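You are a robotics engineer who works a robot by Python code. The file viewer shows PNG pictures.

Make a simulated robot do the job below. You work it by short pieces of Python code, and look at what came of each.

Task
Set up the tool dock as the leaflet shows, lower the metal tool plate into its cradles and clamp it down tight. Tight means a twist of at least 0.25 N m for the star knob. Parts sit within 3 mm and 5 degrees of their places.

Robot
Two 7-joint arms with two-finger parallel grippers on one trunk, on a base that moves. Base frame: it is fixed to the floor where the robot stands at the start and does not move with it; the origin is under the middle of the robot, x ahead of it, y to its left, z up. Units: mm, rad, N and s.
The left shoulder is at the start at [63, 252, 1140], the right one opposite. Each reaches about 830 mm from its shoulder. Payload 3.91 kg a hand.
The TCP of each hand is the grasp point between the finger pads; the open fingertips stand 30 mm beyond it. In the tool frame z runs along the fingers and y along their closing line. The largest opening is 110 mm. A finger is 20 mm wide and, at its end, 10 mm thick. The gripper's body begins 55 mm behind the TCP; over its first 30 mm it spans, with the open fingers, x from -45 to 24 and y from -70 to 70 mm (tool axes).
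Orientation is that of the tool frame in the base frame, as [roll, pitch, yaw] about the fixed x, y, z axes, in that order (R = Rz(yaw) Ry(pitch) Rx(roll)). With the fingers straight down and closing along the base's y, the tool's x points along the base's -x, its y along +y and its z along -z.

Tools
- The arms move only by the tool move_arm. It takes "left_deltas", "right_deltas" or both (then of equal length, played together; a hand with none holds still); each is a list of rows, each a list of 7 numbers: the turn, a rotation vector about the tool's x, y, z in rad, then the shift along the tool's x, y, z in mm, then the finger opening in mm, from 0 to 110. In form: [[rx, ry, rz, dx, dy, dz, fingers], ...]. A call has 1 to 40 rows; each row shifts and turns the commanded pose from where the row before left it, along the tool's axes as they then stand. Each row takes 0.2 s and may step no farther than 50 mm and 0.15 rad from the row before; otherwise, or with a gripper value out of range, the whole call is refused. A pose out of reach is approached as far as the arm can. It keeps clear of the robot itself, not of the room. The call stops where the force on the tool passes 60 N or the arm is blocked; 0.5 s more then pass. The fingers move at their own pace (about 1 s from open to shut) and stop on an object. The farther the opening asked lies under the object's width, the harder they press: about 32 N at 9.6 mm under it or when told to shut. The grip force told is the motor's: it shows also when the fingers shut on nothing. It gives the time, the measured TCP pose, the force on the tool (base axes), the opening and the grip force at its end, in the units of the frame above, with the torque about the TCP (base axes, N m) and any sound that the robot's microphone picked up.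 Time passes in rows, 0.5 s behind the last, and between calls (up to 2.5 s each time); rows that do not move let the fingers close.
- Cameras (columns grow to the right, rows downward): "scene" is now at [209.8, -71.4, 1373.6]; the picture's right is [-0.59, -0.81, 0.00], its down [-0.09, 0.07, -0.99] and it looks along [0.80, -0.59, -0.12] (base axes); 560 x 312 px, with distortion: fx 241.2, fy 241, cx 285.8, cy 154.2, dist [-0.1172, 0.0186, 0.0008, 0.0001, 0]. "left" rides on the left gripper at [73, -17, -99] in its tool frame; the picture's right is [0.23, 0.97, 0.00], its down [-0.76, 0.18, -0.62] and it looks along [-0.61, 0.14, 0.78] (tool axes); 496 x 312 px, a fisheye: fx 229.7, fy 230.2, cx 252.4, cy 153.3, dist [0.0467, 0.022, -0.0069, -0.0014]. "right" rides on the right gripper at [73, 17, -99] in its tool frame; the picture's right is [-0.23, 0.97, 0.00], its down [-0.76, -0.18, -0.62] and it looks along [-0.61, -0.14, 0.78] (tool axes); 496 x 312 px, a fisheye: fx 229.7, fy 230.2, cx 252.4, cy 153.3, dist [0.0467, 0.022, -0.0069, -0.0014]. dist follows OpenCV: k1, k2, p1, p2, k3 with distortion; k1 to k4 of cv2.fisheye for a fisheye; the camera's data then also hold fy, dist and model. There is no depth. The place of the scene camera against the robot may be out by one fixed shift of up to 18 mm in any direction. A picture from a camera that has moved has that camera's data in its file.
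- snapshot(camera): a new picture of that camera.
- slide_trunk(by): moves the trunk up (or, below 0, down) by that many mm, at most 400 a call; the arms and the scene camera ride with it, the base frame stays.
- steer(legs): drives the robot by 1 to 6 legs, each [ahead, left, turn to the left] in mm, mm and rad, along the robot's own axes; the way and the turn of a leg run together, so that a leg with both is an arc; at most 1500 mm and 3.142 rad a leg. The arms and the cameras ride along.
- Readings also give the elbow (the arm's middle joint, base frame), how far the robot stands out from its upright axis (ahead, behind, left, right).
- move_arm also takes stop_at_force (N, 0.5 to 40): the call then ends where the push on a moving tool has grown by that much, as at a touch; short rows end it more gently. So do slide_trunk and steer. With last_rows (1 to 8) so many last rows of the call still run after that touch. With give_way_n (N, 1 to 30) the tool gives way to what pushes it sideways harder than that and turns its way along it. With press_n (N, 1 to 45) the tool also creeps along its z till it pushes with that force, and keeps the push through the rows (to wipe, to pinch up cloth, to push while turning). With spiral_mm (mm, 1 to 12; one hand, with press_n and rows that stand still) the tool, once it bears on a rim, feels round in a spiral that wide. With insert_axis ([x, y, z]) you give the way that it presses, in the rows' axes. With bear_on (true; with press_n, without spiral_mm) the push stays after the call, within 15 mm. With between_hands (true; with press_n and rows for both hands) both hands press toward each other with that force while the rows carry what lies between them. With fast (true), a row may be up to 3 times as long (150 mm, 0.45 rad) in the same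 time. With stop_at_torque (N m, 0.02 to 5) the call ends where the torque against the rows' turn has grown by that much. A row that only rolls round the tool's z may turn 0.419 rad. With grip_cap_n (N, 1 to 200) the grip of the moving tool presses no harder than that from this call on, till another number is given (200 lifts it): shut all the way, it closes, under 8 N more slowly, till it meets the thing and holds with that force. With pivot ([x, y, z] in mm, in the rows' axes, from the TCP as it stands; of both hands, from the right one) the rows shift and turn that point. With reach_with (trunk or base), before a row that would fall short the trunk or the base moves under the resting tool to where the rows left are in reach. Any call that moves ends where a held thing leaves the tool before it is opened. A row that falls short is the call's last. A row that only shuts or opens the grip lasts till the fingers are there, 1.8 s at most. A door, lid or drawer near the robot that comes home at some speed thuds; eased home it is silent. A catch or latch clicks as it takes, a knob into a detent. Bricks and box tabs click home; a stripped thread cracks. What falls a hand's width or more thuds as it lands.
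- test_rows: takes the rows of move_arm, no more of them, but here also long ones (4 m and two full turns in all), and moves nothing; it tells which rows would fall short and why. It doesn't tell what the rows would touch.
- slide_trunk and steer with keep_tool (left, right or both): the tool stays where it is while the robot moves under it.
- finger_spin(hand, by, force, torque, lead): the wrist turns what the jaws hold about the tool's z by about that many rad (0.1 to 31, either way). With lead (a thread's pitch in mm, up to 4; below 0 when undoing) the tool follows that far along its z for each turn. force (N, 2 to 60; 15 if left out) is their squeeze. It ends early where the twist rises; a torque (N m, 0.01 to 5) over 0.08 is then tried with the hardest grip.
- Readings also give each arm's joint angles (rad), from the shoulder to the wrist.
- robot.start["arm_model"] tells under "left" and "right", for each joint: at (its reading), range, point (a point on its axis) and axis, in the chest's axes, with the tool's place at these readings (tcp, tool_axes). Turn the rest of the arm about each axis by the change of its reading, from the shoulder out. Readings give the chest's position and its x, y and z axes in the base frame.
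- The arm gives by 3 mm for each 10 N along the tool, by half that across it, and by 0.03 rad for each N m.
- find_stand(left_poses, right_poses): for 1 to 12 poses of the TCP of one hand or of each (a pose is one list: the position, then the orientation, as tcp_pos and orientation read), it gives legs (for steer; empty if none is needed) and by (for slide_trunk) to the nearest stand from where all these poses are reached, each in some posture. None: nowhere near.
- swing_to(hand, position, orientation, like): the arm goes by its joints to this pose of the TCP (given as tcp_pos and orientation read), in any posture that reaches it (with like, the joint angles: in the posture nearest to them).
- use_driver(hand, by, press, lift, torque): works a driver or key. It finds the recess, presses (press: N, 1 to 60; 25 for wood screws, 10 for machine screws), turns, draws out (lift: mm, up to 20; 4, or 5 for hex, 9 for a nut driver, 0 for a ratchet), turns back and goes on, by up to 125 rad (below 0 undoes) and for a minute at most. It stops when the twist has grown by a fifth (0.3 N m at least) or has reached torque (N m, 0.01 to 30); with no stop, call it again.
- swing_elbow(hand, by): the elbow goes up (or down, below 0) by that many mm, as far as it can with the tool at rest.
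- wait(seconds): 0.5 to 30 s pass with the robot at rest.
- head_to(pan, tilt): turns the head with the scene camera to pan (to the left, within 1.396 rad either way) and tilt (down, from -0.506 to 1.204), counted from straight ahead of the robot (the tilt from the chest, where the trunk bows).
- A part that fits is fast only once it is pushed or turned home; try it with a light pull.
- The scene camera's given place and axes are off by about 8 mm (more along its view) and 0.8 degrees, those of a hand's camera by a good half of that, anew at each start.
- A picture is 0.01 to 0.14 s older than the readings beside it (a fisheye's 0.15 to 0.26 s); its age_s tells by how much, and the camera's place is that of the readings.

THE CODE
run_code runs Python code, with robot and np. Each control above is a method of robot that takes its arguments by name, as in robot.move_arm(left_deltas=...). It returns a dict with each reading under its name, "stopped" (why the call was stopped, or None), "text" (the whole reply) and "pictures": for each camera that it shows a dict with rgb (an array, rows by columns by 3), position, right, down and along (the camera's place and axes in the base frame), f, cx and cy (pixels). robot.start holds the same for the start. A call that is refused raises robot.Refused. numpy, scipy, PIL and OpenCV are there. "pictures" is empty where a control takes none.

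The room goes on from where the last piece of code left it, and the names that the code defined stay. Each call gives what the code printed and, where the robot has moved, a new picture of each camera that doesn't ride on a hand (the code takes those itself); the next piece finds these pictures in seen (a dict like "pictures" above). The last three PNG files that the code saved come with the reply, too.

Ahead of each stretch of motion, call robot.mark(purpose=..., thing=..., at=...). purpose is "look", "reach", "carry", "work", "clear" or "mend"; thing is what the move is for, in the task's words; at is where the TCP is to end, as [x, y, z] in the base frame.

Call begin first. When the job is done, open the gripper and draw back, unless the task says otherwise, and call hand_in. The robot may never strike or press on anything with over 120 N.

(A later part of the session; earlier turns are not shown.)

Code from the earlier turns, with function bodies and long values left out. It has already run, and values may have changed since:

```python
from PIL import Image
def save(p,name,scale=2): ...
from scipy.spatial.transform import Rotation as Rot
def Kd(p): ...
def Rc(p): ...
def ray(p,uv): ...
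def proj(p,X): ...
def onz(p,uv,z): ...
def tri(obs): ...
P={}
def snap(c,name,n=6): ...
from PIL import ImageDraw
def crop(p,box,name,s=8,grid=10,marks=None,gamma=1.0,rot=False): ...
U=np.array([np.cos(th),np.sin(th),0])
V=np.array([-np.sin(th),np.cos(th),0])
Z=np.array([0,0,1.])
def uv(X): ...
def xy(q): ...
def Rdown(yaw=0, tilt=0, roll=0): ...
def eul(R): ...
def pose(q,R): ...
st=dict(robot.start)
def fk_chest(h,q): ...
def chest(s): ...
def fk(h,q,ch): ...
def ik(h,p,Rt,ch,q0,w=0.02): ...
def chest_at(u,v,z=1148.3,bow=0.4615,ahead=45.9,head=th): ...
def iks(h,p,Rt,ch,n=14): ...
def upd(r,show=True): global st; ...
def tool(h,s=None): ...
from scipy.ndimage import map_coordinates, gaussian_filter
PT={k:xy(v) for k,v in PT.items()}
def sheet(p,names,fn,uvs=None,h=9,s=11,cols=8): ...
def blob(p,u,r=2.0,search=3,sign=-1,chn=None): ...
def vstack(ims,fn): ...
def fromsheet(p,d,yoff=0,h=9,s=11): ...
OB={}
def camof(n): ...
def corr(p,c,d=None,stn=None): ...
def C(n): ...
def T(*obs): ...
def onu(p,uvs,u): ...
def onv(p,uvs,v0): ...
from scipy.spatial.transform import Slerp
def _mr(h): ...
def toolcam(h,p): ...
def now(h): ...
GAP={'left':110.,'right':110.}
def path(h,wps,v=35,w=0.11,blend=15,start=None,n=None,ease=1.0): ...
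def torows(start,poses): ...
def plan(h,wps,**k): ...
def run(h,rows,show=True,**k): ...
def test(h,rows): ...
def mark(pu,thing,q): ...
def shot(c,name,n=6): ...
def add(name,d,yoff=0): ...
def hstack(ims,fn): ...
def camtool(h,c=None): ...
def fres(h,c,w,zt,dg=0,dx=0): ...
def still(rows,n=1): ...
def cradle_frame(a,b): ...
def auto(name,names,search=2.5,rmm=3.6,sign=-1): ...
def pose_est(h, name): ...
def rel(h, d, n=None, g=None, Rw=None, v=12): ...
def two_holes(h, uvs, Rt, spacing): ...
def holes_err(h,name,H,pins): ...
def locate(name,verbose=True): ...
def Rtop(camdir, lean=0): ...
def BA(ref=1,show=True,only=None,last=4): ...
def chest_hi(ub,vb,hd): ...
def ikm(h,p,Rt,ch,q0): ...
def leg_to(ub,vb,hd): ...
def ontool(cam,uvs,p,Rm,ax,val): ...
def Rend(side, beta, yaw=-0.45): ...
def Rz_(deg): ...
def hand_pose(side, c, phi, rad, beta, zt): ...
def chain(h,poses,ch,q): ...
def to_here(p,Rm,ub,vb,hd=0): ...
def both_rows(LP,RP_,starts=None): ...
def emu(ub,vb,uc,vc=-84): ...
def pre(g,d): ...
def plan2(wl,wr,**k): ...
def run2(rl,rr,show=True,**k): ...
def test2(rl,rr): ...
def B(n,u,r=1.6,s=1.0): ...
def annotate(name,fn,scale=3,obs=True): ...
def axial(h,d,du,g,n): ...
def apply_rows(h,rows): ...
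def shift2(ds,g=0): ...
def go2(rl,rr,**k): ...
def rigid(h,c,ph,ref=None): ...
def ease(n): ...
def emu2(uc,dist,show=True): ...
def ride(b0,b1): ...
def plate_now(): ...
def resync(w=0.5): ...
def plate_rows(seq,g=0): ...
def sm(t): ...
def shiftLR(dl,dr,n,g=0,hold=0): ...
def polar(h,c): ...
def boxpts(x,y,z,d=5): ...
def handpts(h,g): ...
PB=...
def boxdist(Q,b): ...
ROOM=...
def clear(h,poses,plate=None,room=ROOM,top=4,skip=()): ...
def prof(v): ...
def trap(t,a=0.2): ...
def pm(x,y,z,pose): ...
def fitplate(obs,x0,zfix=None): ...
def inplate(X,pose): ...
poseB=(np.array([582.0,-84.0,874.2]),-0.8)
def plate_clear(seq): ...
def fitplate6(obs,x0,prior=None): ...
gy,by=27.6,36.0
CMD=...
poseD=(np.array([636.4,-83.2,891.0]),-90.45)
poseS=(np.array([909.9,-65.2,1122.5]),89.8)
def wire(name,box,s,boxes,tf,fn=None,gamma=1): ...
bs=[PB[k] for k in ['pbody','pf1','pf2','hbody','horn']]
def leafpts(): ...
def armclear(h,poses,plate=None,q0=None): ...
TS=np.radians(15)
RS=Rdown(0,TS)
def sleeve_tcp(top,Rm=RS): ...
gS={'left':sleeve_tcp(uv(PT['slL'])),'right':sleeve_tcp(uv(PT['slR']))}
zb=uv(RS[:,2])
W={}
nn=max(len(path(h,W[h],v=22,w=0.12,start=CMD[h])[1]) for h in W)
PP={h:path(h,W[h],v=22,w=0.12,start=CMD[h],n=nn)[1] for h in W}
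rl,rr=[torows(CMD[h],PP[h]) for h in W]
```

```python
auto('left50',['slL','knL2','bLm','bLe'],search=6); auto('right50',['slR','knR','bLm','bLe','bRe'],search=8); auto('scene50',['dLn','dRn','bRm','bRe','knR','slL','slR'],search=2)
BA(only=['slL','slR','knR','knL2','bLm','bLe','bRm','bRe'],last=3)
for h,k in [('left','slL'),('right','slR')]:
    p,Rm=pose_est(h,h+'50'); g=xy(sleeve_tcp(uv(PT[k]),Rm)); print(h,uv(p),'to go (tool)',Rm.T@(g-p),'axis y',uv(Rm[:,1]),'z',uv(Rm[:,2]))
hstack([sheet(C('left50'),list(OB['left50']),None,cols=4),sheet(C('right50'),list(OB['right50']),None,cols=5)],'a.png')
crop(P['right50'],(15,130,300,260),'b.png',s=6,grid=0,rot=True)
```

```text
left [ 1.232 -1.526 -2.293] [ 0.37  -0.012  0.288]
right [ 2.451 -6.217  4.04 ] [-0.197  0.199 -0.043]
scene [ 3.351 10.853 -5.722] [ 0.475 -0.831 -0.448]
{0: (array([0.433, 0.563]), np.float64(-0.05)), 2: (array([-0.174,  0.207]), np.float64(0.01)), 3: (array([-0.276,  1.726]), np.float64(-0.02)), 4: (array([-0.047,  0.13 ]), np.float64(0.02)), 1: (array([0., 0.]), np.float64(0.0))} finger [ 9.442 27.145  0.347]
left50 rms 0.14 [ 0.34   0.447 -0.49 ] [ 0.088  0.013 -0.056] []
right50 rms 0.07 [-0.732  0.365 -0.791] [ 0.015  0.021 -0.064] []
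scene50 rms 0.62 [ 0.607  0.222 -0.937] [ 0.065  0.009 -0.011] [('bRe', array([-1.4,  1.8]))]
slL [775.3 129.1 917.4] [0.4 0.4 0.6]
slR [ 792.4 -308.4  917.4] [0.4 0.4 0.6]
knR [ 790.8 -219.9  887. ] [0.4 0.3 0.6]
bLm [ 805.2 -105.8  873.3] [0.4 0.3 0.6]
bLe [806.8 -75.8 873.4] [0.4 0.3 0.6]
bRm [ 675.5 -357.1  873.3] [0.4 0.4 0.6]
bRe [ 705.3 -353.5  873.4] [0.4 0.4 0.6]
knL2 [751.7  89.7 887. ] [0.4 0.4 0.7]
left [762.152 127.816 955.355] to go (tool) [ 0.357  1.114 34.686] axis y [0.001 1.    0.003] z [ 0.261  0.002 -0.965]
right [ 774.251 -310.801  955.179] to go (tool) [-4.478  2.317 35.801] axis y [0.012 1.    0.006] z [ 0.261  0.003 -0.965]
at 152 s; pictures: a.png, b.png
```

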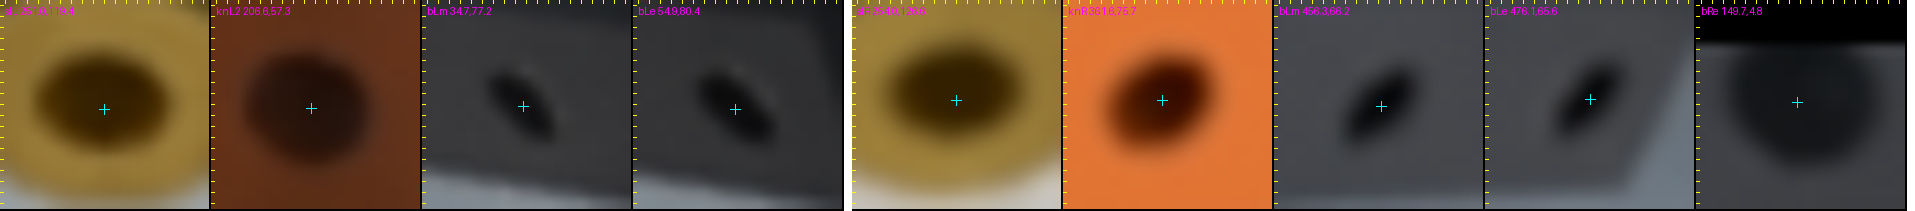

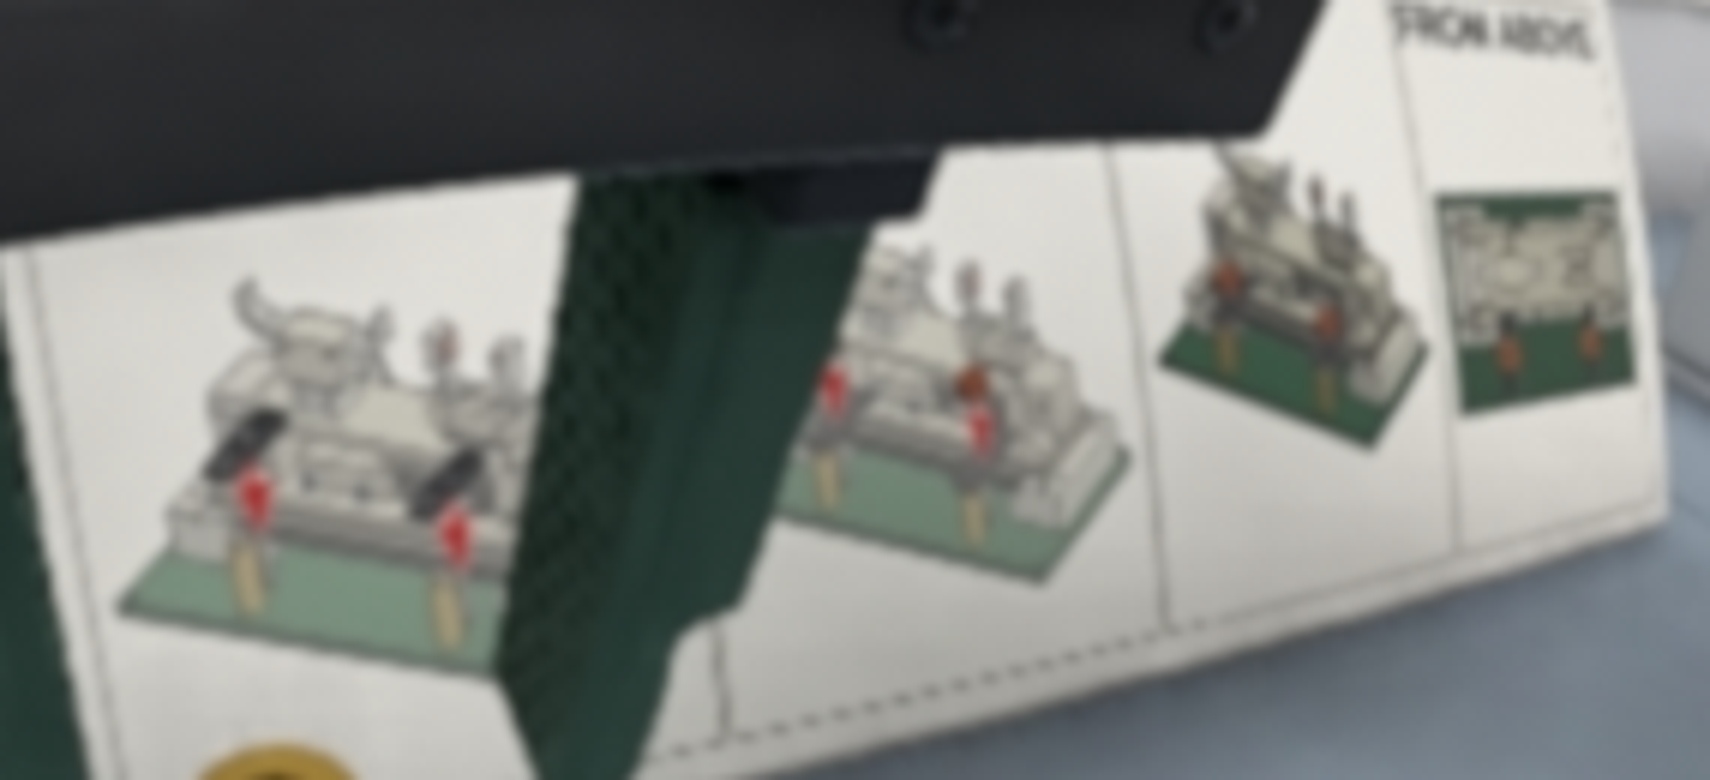

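```python
OB['scene50'].pop('bRe')
def hole(name,u,r,dark=True,chn=None,it=3):
    # centroid of a dark (or bright) hole of radius r px by a half-level threshold
    g=P[name]['rgb'].astype(float); g=g.mean(2) if chn is None else g[...,chn]; u=np.array(u,float)
    for i in range(it):
        xs=np.arange(-1.7*r,1.7*r+.01,0.2); X,Y=np.meshgrid(u[0]+xs,u[1]+xs); v=map_coordinates(g,[Y,X],order=1,mode='nearest')*(1 if dark else -1)
        d=np.hypot(X-u[0],Y-u[1]); vi=np.percentile(v[d<0.8*r],60); vo=np.percentile(v[(d>1.3*r)&(d<1.6*r)],35)
        from scipy.ndimage import label
        m=(v<(vi+vo)/2)&(d<1.6*r); L,k=label(m); j=L[len(xs)//2,len(xs)//2]
        if j==0: break
        m=L==j; u=np.array([X[m].mean(),Y[m].mean()])
    return u
for n,k,r_ in [('left50','slL',5.2),('left50','knL2',5.3),('right50','slR',5),('right50','knR',4.3)]:
    u=hole(n,OB[n][k],r_); print(n,k,OB[n][k],u); OB[n][k]=u
OB['right50'].pop('bRe')
BA(only=['slL','slR','knR','knL2'],last=3)
rows={}
for h,k in [('left','slL'),('right','slR')]:
    p,Rm=pose_est(h,h+'50'); d=Rm.T@(xy(sleeve_tcp(uv(PT[k]),Rm))-p); print(h,d)
    rows[h]=[[0,0,0,float(d[0]*l),float(d[1]*l),float(d[2]*z),g] for l,z,g in zip([.5,.35,.15,0],[.2,.35,.3,.15],[42,38,34,32])]
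r=go2(rows['left'],rows['right'],stop_at_force=3)
if not r['stopped']:
    r=run2([[0,0,0,0,0,0,10]],[[0,0,0,0,0,0,10]])
    shot('scene','scene51'); shot('left','left51'); shot('right','right51')
    crop(P['left51'],(190,50,320,200),'a.png',s=7); crop(P['right51'],(190,50,320,200),'b.png',s=7)
```

```text
left50 slL [250.967 119.33 ] [250.888 118.729]
left50 knL2 [206.636  57.184] [206.349  57.365]
right50 slR [253.975 126.642] [253.944 125.768]
right50 knR [361.597  75.657] [361.431  75.728]
left [ 1.218 -1.516 -2.266] [ 0.37  -0.013  0.302]
right [ 2.445 -6.15   4.103] [-0.183  0.2   -0.049]
scene [ 3.251 10.936 -5.74 ] [ 0.48  -0.82  -0.447]
{0: (array([0.444, 0.52 ]), np.float64(-0.05)), 2: (array([-0.184,  0.195]), np.float64(0.01)), 3: (array([-0.283,  1.692]), np.float64(-0.02)), 4: (array([-0.088,  0.019]), np.float64(0.03)), 1: (array([0., 0.]), np.float64(0.0))} finger [ 9.436 27.101  0.322]
left50 rms 0.20 [ 0.25   0.543 -0.195] [ 0.114  0.012 -0.068] []
right50 rms 0.16 [-0.539  0.256 -0.549] [-0.029  0.032  0.008] []
scene50 rms 0.13 [ 0.501  0.238 -0.674] [0.031 0.004 0.001] []
slL [775.3 129.1 917.3] [0.4 0.4 0.6]
slR [ 792.3 -308.4  917.3] [0.4 0.4 0.6]
knR [ 790.8 -219.9  887. ] [0.4 0.3 0.6]
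knL2 [751.7  89.7 887. ] [0.4 0.4 0.7]
left [ 0.326  0.975 35.099]
right [-4.113  2.359 36.028]
t 154.7 stopped: None
  >> left joints allow a turn about the tool's z of: [0.698, -5.76]
  >> right joints allow a turn about the tool's z of: [5.411, -0.524]
  left uvz [770.7 129.2 922.5] F [ 0.5 -0.4  0.1] T [-0.02  0.01 -0.02] gap 32.0 grip 0.0 q [ 1.58  0.54 -1.75  1.31 -1.86  1.1  -2.28]
  right uvz [ 789.7 -308.1  922. ] F [ 0.2 -0.2 -0.4] T [ 0.01 -0.02 -0.01] gap 32.5 grip 0.0 q [ 1.6   0.53 -1.8   1.21 -1.77  1.05 -2.35]
t 155.4 stopped: None
  >> left joints allow a turn about the tool's z of: [0.698, -5.76]
  >> right joints allow a turn about the tool's z of: [5.411, -0.524]
  left uvz [770.7 129.2 922.5] F [0.3 0.7 0.5] T [-0.03 -0.   -0.01] gap 19.0 grip 29.7 q [ 1.58  0.54 -1.75  1.31 -1.86  1.1  -2.28]
  right uvz [ 789.7 -308.1  922.1] F [0.5 1.4 1. ] T [0.01 0.03 0.02] gap 17.8 grip 25.4 q [ 1.6   0.53 -1.8   1.21 -1.77  1.05 -2.35]
at 155 s; pictures: scene, a.png, b.png
```

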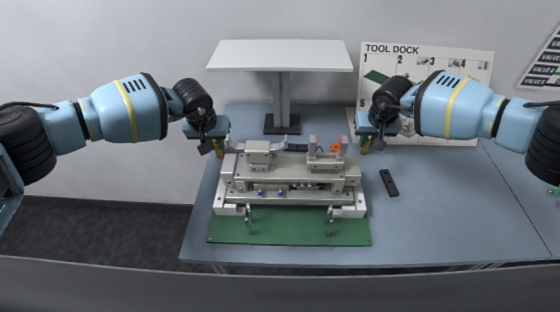

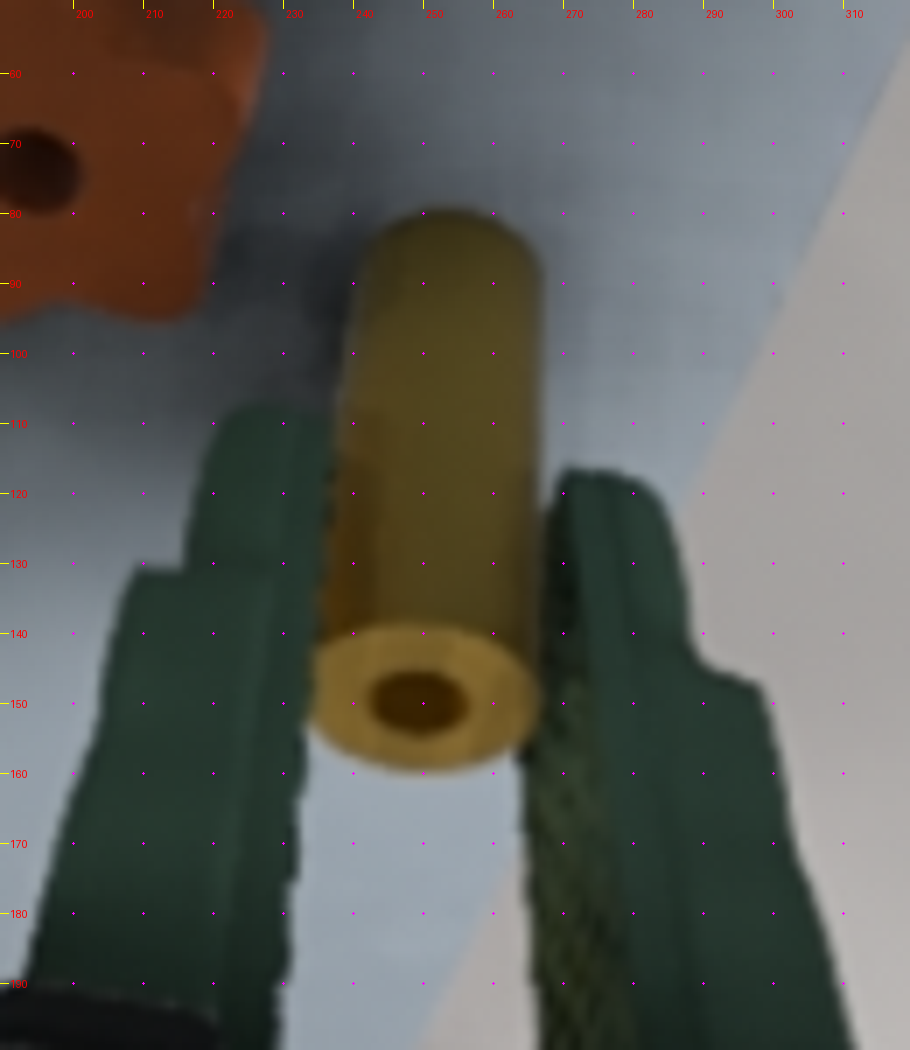

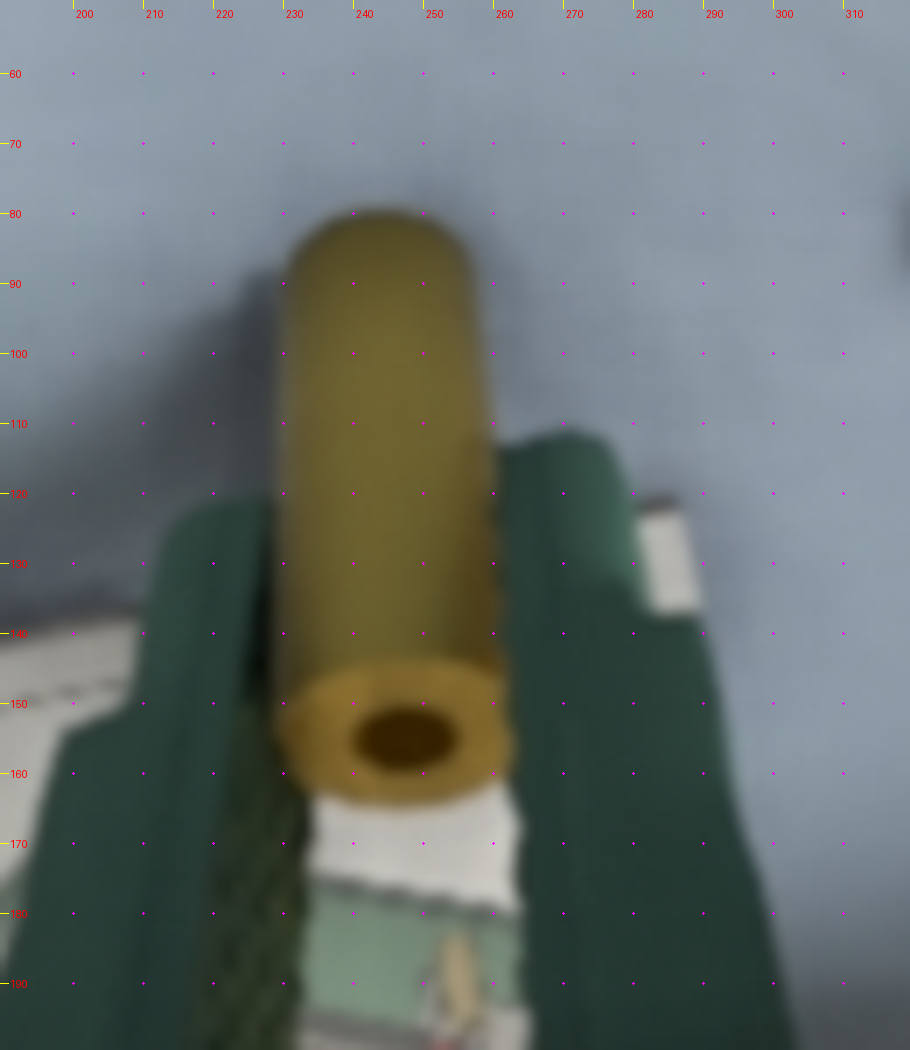

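```python
auto('left51',['bLm','bLe'],search=6); auto('right51',['bLm','bLe'],search=6)
OB['left51']['knL2']=hole('left51',(194,74),6.5); OB['right51']['knR']=hole('right51',proj(C('right51'),PT['knR']),5)
tops={'left':hole('left51',(249.4,150),6),'right':hole('right51',(247.4,155.2),6)}
OB['left51']['slL']=tops['left']; OB['right51']['slR']=tops['right']
locate('left51'); locate('right51')
def circ(c,r,ax=Z,n=48):
    a=np.cross(ax,U); a/=np.linalg.norm(a); b=np.cross(ax,a); t=np.linspace(0,2*np.pi,n+1)[:,None]; return c+r*(np.cos(t)*a+np.sin(t)*b)
def draw(name,box,s,curves,fn=None,gamma=0.8,cam=None):
    x0,y0,x1,y1=box; c=cam or C(name); a=(255*(c['rgb']/255.)**gamma).astype(np.uint8)
    im=Image.fromarray(a).crop(box).resize(((x1-x0)*s,(y1-y0)*s),Image.BICUBIC); d=ImageDraw.Draw(im)
    for cv in curves:
        q=np.atleast_2d(proj(c,cv)); d.line([tuple(v) for v in (q-[x0,y0]+.5)*s],fill=(255,0,255))
    if fn: im.save(fn)
    return im
ims=[]; SL={}
for h in ['left','right']:
    c=C(h+'51'); T_=onz(c,tops[h],917.3); B_=T_-Z*56.5
    p,Rm=pose_est(h,h+'51'); SL[h]=(Rm.T@(T_-p),Rm.T@(B_-p)); print(h,uv(T_),SL[h])
    ims.append(draw(h+'51',(215,65,285,175),10,[circ(T_,9.7),circ(T_,4.2),circ(B_,9.7)]))
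hstack(ims,'a.png')
```

```text
left51 shift [ 0.591 -0.016  0.783] [ 0.097  0.009 -0.14 ] res [-0.1 -0.4  0.1 -0.1  0.1  0.3 -0.1  0.1]
right51 shift [-2.428 -0.744 -0.377] [0.039 0.044 0.395] res [-2.1  1.5  3.3 -2.3 -1.1  0.5  0.5 -0.1]
left [775.137 129.086 917.3  ] (array([-3.517,  0.33 ,  5.718]), array([11.134,  0.055, 60.285]))
right [ 792.314 -308.699  917.3  ] (array([-2.167, -0.327,  4.551]), array([12.546, -0.819, 59.099]))
at 155 s; pictures: a.png
```

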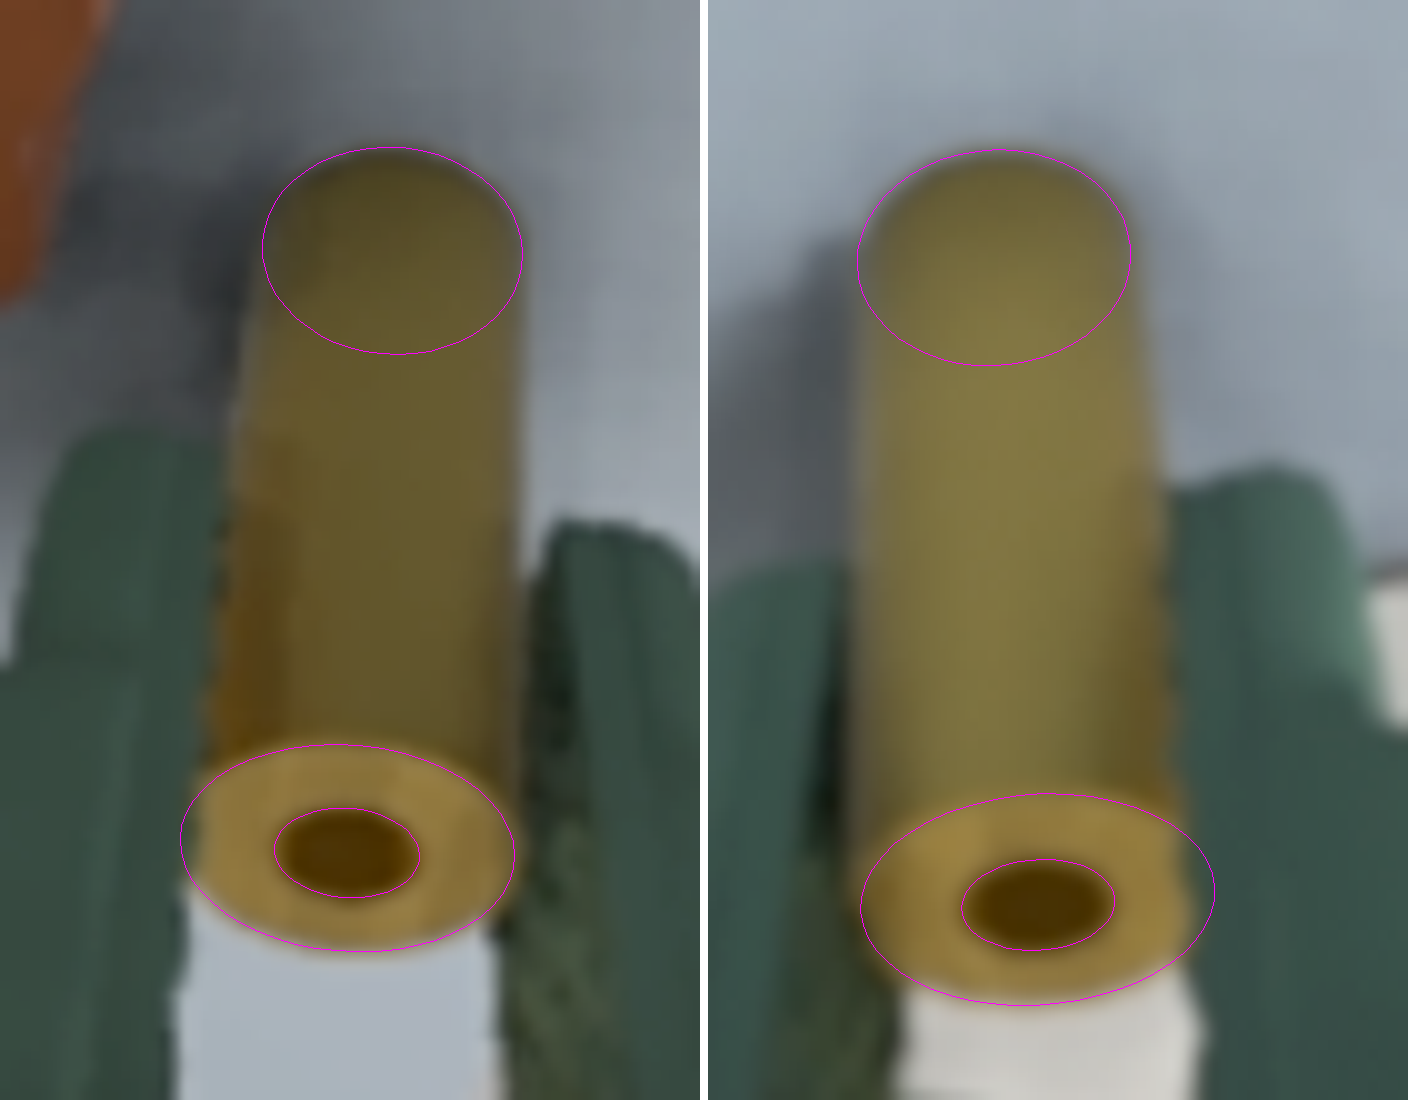

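```python
OB['right51'].pop('bLe'); OB['right51'].pop('bLm'); locate('right51')
for h in ['right']:
    c=C(h+'51'); T_=onz(c,tops[h],917.3); B_=T_-Z*56.5
    p,Rm=pose_est(h,h+'51'); SL[h]=(Rm.T@(T_-p),Rm.T@(B_-p)); print(h,uv(T_),SL[h])
CMD={h:now(h) for h in CMD}
hov={h:uv(PT[k])+[0,0,20]-uv(RS@SL[h][1]) for h,k in [('left','poL'),('right','poR')]}; print(hov)
W={'left':[(uv(CMD['left'][0])+[0,0,28],RS,10),([735,138,995],RS,10),([610,138,1022],RS,10),([527,85,1032],RS,10),(hov['left']+[0,12,3],RS,10),(hov['left'],RS,10)],
   'right':[(uv(CMD['right'][0])+[0,0,28],RS,10),([750,-312,995],RS,10),([610,-303,1022],RS,10),([525,-250,1032],RS,10),(hov['right']+[0,-12,3],RS,10),(hov['right'],RS,10)]}
def both(W,**k):
    nn=max(len(path(h,W[h],start=CMD[h],**k)[1]) for h in W)
    return {h:path(h,W[h],start=CMD[h],n=nn,**k)[1] for h in W}
def heldclear(poses,pts,plate=poseD):
    out={}
    for i,(p,Rm,g) in enumerate(poses):
        Wd=p+pts@Rm.T; Wu=np.c_[Wd@U,Wd@V,Wd[:,2]]; L=np.array([inplate(x,plate) for x in Wd])
        for k,Q,b in [(k,Wu,b) for k,b in ROOM.items() if k!='table']+[(k,L,b) for k,b in PB.items()]:
            d=boxdist(Q,b)
            if k not in out or d<out[k][0]: out[k]=(round(float(d),1),i)
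    print(' held',sorted([(v,k) for k,v in out.items()])[:4])
PP=both(W,v=30,blend=30)
for h in W:
    clear(h,[(p,Rm,19) for p,Rm,g in PP[h]],poseD,top=3); armclear(h,PP[h],poseD)
    ax=SL[h][1]-SL[h][0]; heldclear(PP[h],np.vstack([circ(SL[h][0]+ax*a,10,ax/56.5,12) for a in (0.5,1)]))
rl,rr=[torows(CMD[h],PP[h]) for h in W]
print(np.linalg.norm(np.array(rl)[:,3:6],axis=1).round(0))
dn=[[0,0,0]+list(RS.T@(Z*-95))+[10]]
ok=test2(rl+dn,rr+dn)
```

```text
right51 shift [-1.409  0.046 -1.246] [-0.044  0.041  0.04 ] res [-0.1 -0.3  0.1  0.2]
right [ 792.138 -308.406  917.3  ] (array([-1.324, -0.105,  3.482]), array([13.405, -0.517, 58.027]))
{'left': array([ 520.881,    5.454, 1027.495]), 'right': array([ 522.064, -169.672, 1025.683])}
left [((18.8, 8), ('body', 'horn')), ((30.7, 0), ('cam', 'hblk')), ((35.2, 9), ('finger', 'hblk'))]
 arm left [((61, 0, 0), 'shelf'), ((70, 0, 0), 'horn'), ((99, 0, 0), 'hblk')] q [ 1.74  0.52 -1.7   2.28 -1.92  1.53 -1.35] elbow [ 503.  311. 1244.] err 0.0
 held [((10.4, 15), 'stL'), ((43.7, 4), 'crL'), ((47.0, 9), 'hblk'), ((50.1, 1), 'board')]
right [((27.9, 9), ('body', 'pf1')), ((32.2, 9), ('finger', 'pblk')), ((38.4, 0), ('cam', 'pblk'))]
 arm right [((64, 0, 0), 'shelf'), ((102, 0, 0), 'pf1'), ((116, 0, 0), 'pbody')] q [ 1.79  0.53 -1.76  2.29 -1.91  1.48 -1.34] elbow [ 504. -473. 1258.] err 0.0
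 held [((10.1, 15), 'stR'), ((43.8, 9), 'pblk'), ((50.4, 5), 'crR'), ((54.0, 10), 'base')]
[11. 23. 26. 26. 26. 28. 28. 27. 26. 27. 28. 25. 25. 27. 19.  8.]
17 rows: every row is in reach
at 155 s; pictures: scene
```

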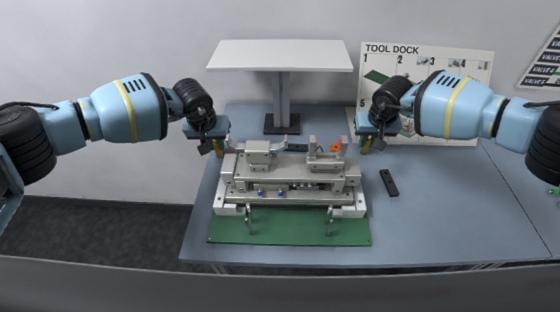

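```python
mark('carry','brass sleeves',hov['left']-[0,0,95])
r=go2(still(rl),still(rr))
shot('scene','scene52'); shot('left','left52'); shot('right','right52')
save(P['left52'],'a.png',3); save(P['right52'],'b.png',3); crop(P['scene52'],(180,100,410,280),'c.png',s=6)
```

```text
t 159.6 stopped: None
  >> left joints allow a turn about the tool's z of: [1.745, -4.538]
  >> right joints allow a turn about the tool's z of: [4.538, -1.745]
  left uvz [ 519.3    5.5 1026.4] F [ 0.3  0.3 -1.7] T [0.02 0.01 0.01] gap 19.0 grip 30.1 q [ 1.74  0.52 -1.7   2.29 -1.92  1.52 -1.35]
  right uvz [ 522.3 -168.2 1023.4] F [-0.4 -0.5 -1.8] T [-0.03  0.04  0.04] gap 17.8 grip 25.6 q [ 1.81  0.52 -1.79  2.28 -1.91  1.45 -1.33]
at 160 s; pictures: scene, a.png, b.png, c.png
```

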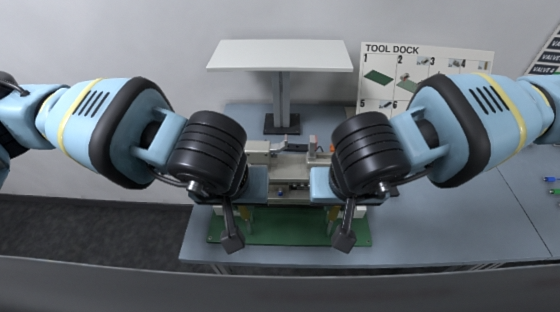

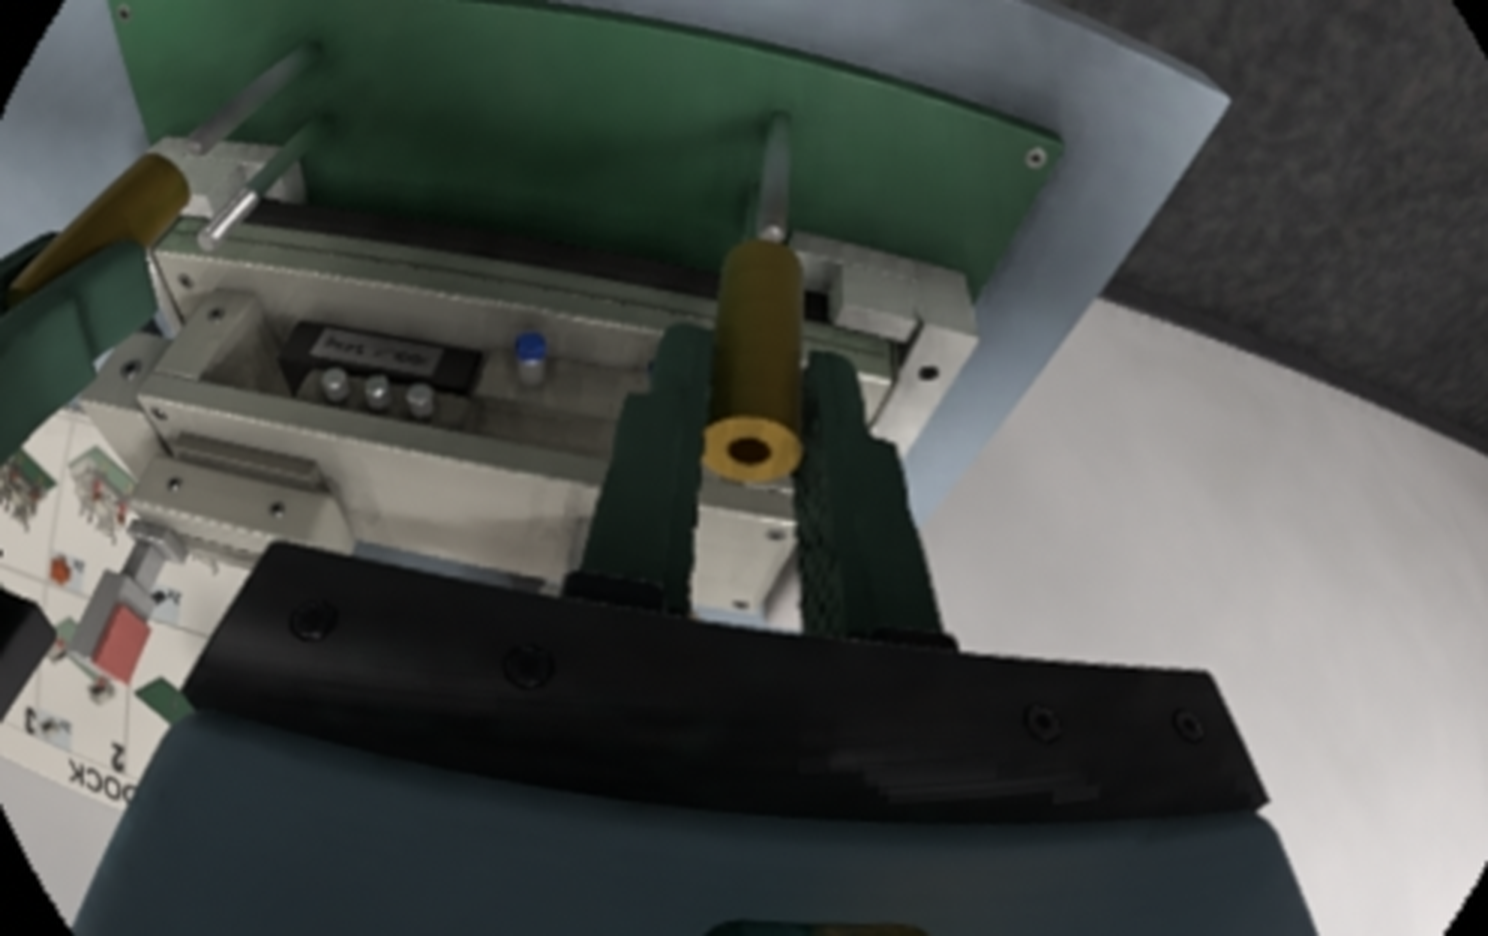

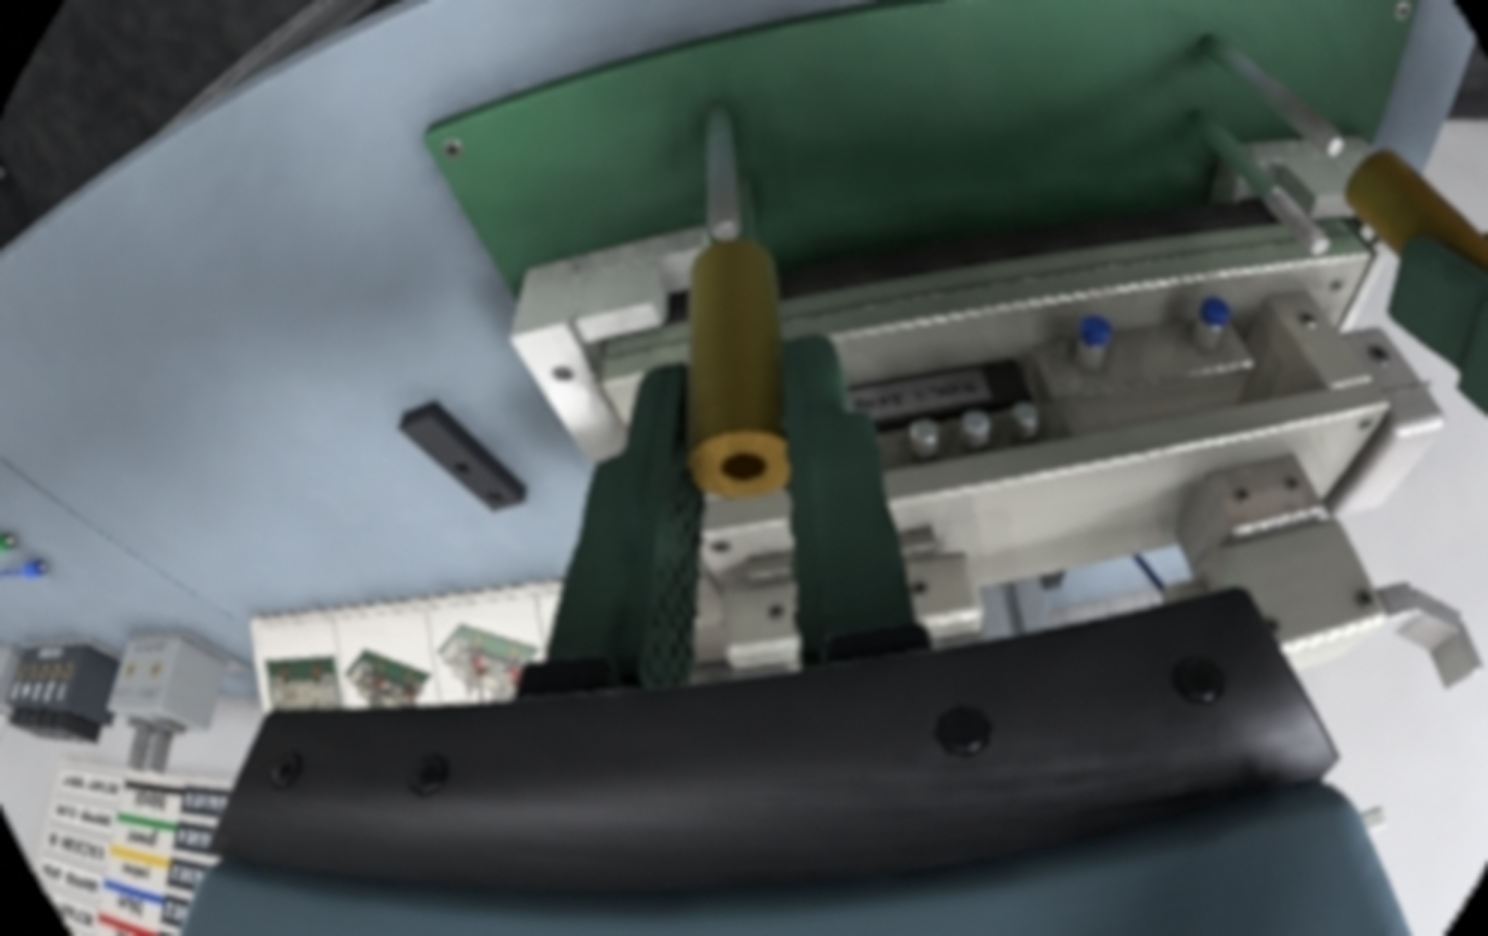

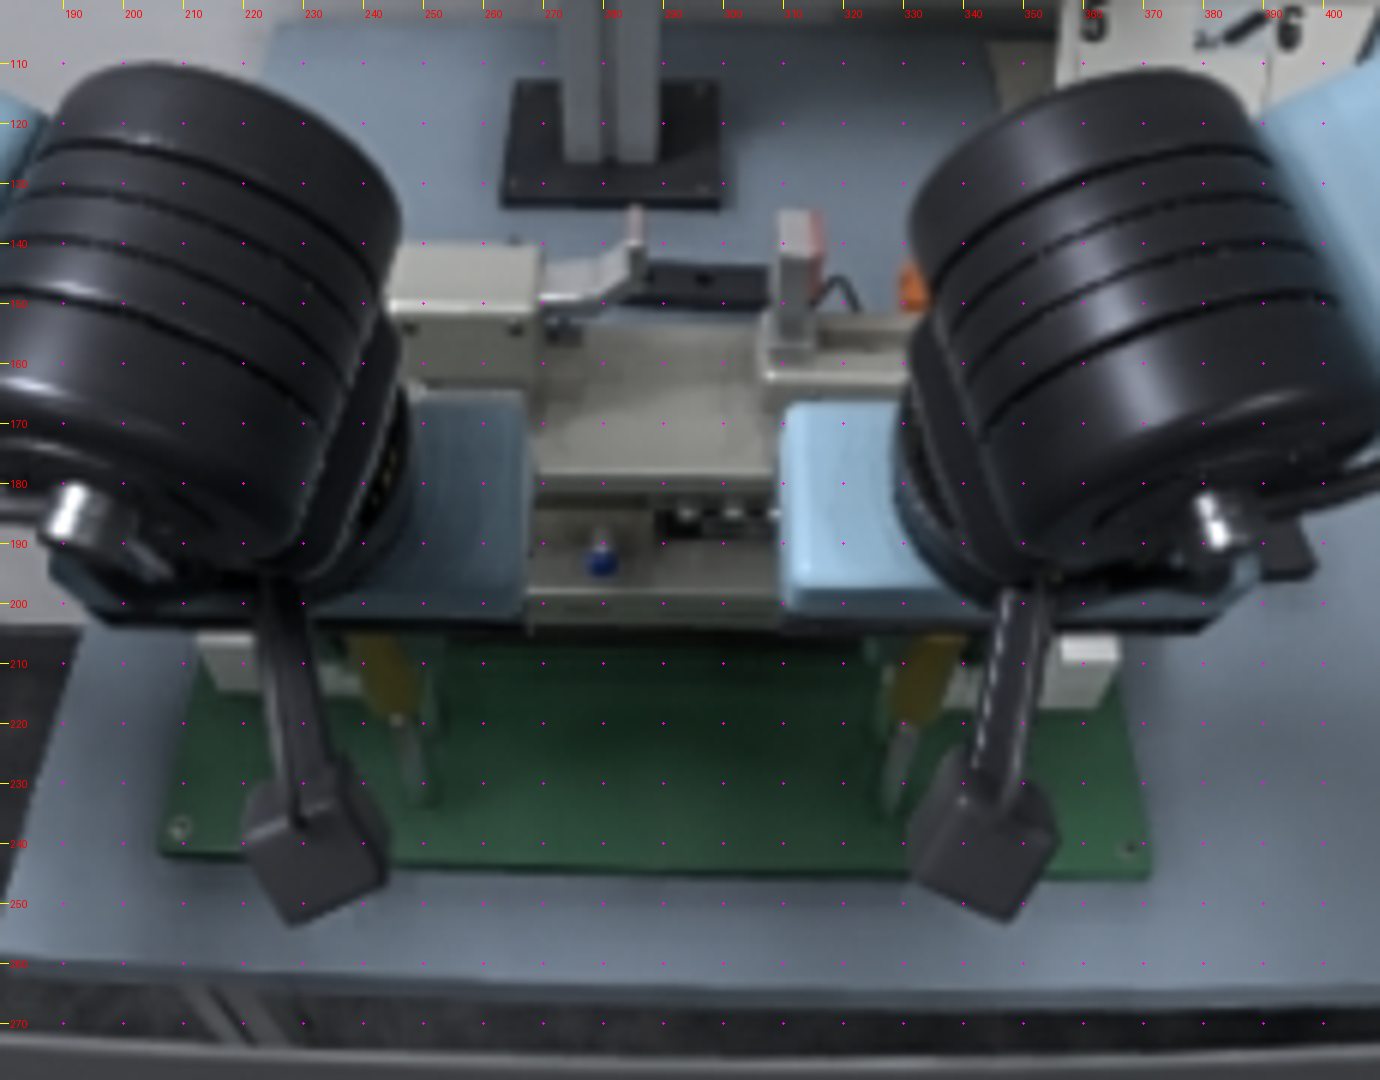

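```python
def px(x,y,s=3): return np.array([x,y])/s-0.5+0.5/s
PT['wNL']=xy([512,97,871.7]); PT['wNR']=xy([509,-263,871.7])
PT['PgL']=pm(-111.6,-gy,97.6,poseD); PT['PgR']=pm(111.6,-gy,97.6,poseD); PT['PbL']=pm(-134.6,-by,39.3,poseD); PT['PbR']=pm(134.6,-by,39.3,poseD)
L,R_='left52','right52'
OB[L]={'dLn':blob(P[L],px(928,373),2.5,1.5),'wNL':blob(P[L],px(1036,158),1.0,1),'wNR':blob(P[L],px(124,12),0.9,1),'PbR':blob(P[L],px(185,281),1.5,1),'PgR':blob(P[L],px(158,412),1.5,1)}
OB[R_]={'dRn':blob(P[R_],px(561,373),2.5,1.5),'wNR':blob(P[R_],px(452,149),1.2,1),'wNL':blob(P[R_],px(1402,10),1.0,1),'PbL':blob(P[R_],px(1337,286),1.3,1),'PgL':blob(P[R_],px(1365,424),1.3,1),'bRm':blob(P[R_],px(461,469),1.5,1),'bRe':blob(P[R_],px(494,497),1.5,1)}
OB['left45'].update(wNL=blob(P['left45'],px(303,41),1.0,1),wNR=blob(P['left45'],px(1204,238),1.2,1))
OB['right42']={'wNL':blob(P['right42'],px(236,286),1.0,1),'wNR':blob(P['right42'],px(1286,46),1.2,1),'dLn':blob(P['right42'],px(114,52),2.5,1.5)}
S_='scene50'; OB[S_].update(PgL=blob(P[S_],(237.3,174.2),1.3,1),PgR=blob(P[S_],(341,175.8),1.3,1),PbL=blob(P[S_],(231,191.6),1.3,1),PbR=blob(P[S_],(347.2,193.8),1.3,1))
BA(only=['wNL','wNR','PgL','PgR','PbL','PbR','poL','poR','stL','stR','dLn','dRn'],last=3)
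def slcurves(h,n):
    p,Rm=pose_est(h,n); T_,B_=[p+Rm@a for a in SL[h]]; ax=(T_-B_)/56.5
    return [circ(T_,10,ax),circ(T_,4.2,ax),circ(B_,10,ax)],T_,B_
def postcurves(k,r=3.6,top=None):
    X=PT[k]; return [circ(X,r*0.5),circ(X-Z*3,r),circ(np.r_[X[:2],871.7],r),circ(np.r_[X[:2],910],r)]
cv=sum([slcurves(h,h+'52')[0] for h in SL],[])+postcurves('poL')+postcurves('poR')+postcurves('stL',4)+postcurves('stR',4)
hstack([draw(L,(225,30,285,165),8,cv),draw(L,(0,5,115,110),9,cv)],'a.png'); hstack([draw(R_,(215,30,275,170),8,cv),draw(R_,(385,5,496,110),9,cv)],'b.png')
for h,k in [('left','poL'),('right','poR')]:
    _,T_,B_=slcurves(h,h+'52'); print(h,'bottom',uv(B_),'top',uv(T_),'post',uv(PT[k]))
```

```text
left [ 1.234 -1.431 -2.361] [ 0.379 -0.018  0.306]
right [ 2.394 -6.264  3.999] [-0.184  0.223 -0.07 ]
scene [ 3.034 10.943 -5.86 ] [ 0.49  -0.809 -0.462]
{0: (array([0.455, 0.486]), np.float64(-0.05)), 2: (array([-0.205,  0.172]), np.float64(0.01)), 3: (array([-0.377,  1.737]), np.float64(-0.02)), 4: (array([-0.084,  0.123]), np.float64(0.01)), 1: (array([0., 0.]), np.float64(0.0))} finger [ 9.447 27.171  0.371]
left52 rms 0.06 [ 0.993 -0.052  0.353] [-0.02  -0.036 -0.   ] []
right52 rms 0.24 [-0.853 -0.254 -0.657] [0.035 0.052 0.044] []
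right42 rms 0.07 [-0.1   -0.557 -0.512] [-0.028  0.015  0.026] []
poR [ 524.1 -170.2  946.3] [0.5 0.5 0.7]
poL [525.7   5.5 946.5] [0.5 0.4 0.7]
stR [ 554.4 -171.2  955.2] [0.4 0.4 0.6]
stL [556.4   5.4 955.1] [0.5 0.4 0.7]
dRn [ 590.3 -249.4  912.7] [0.4 0.4 0.6]
dLn [593.4  84.2 912.9] [0.4 0.4 0.6]
wNL [512.5  99.3 873.1] [0.7 0.9 1.3]
wNR [ 509.  -262.2  874.1] [0.6 1.1 1.5]
PgL [609.6  29.3 986.8] [1.3 0.8 1.1]
PgR [ 607.4 -195.2  987.5] [1.1 1.1 1.2]
PbL [601.7  52.6 928.6] [1.4 1.  1.4]
PbR [ 598.9 -218.   929.2] [1.1 1.3 1.5]
left bottom [524.329   4.598 965.393] top [ 524.394    5.153 1021.891] post [525.674   5.545 946.49 ]
right bottom [ 524.746 -169.281  963.466] top [ 525.007 -169.164 1019.965] post [ 524.116 -170.176  946.267]
at 160 s; pictures: a.png, b.png
```

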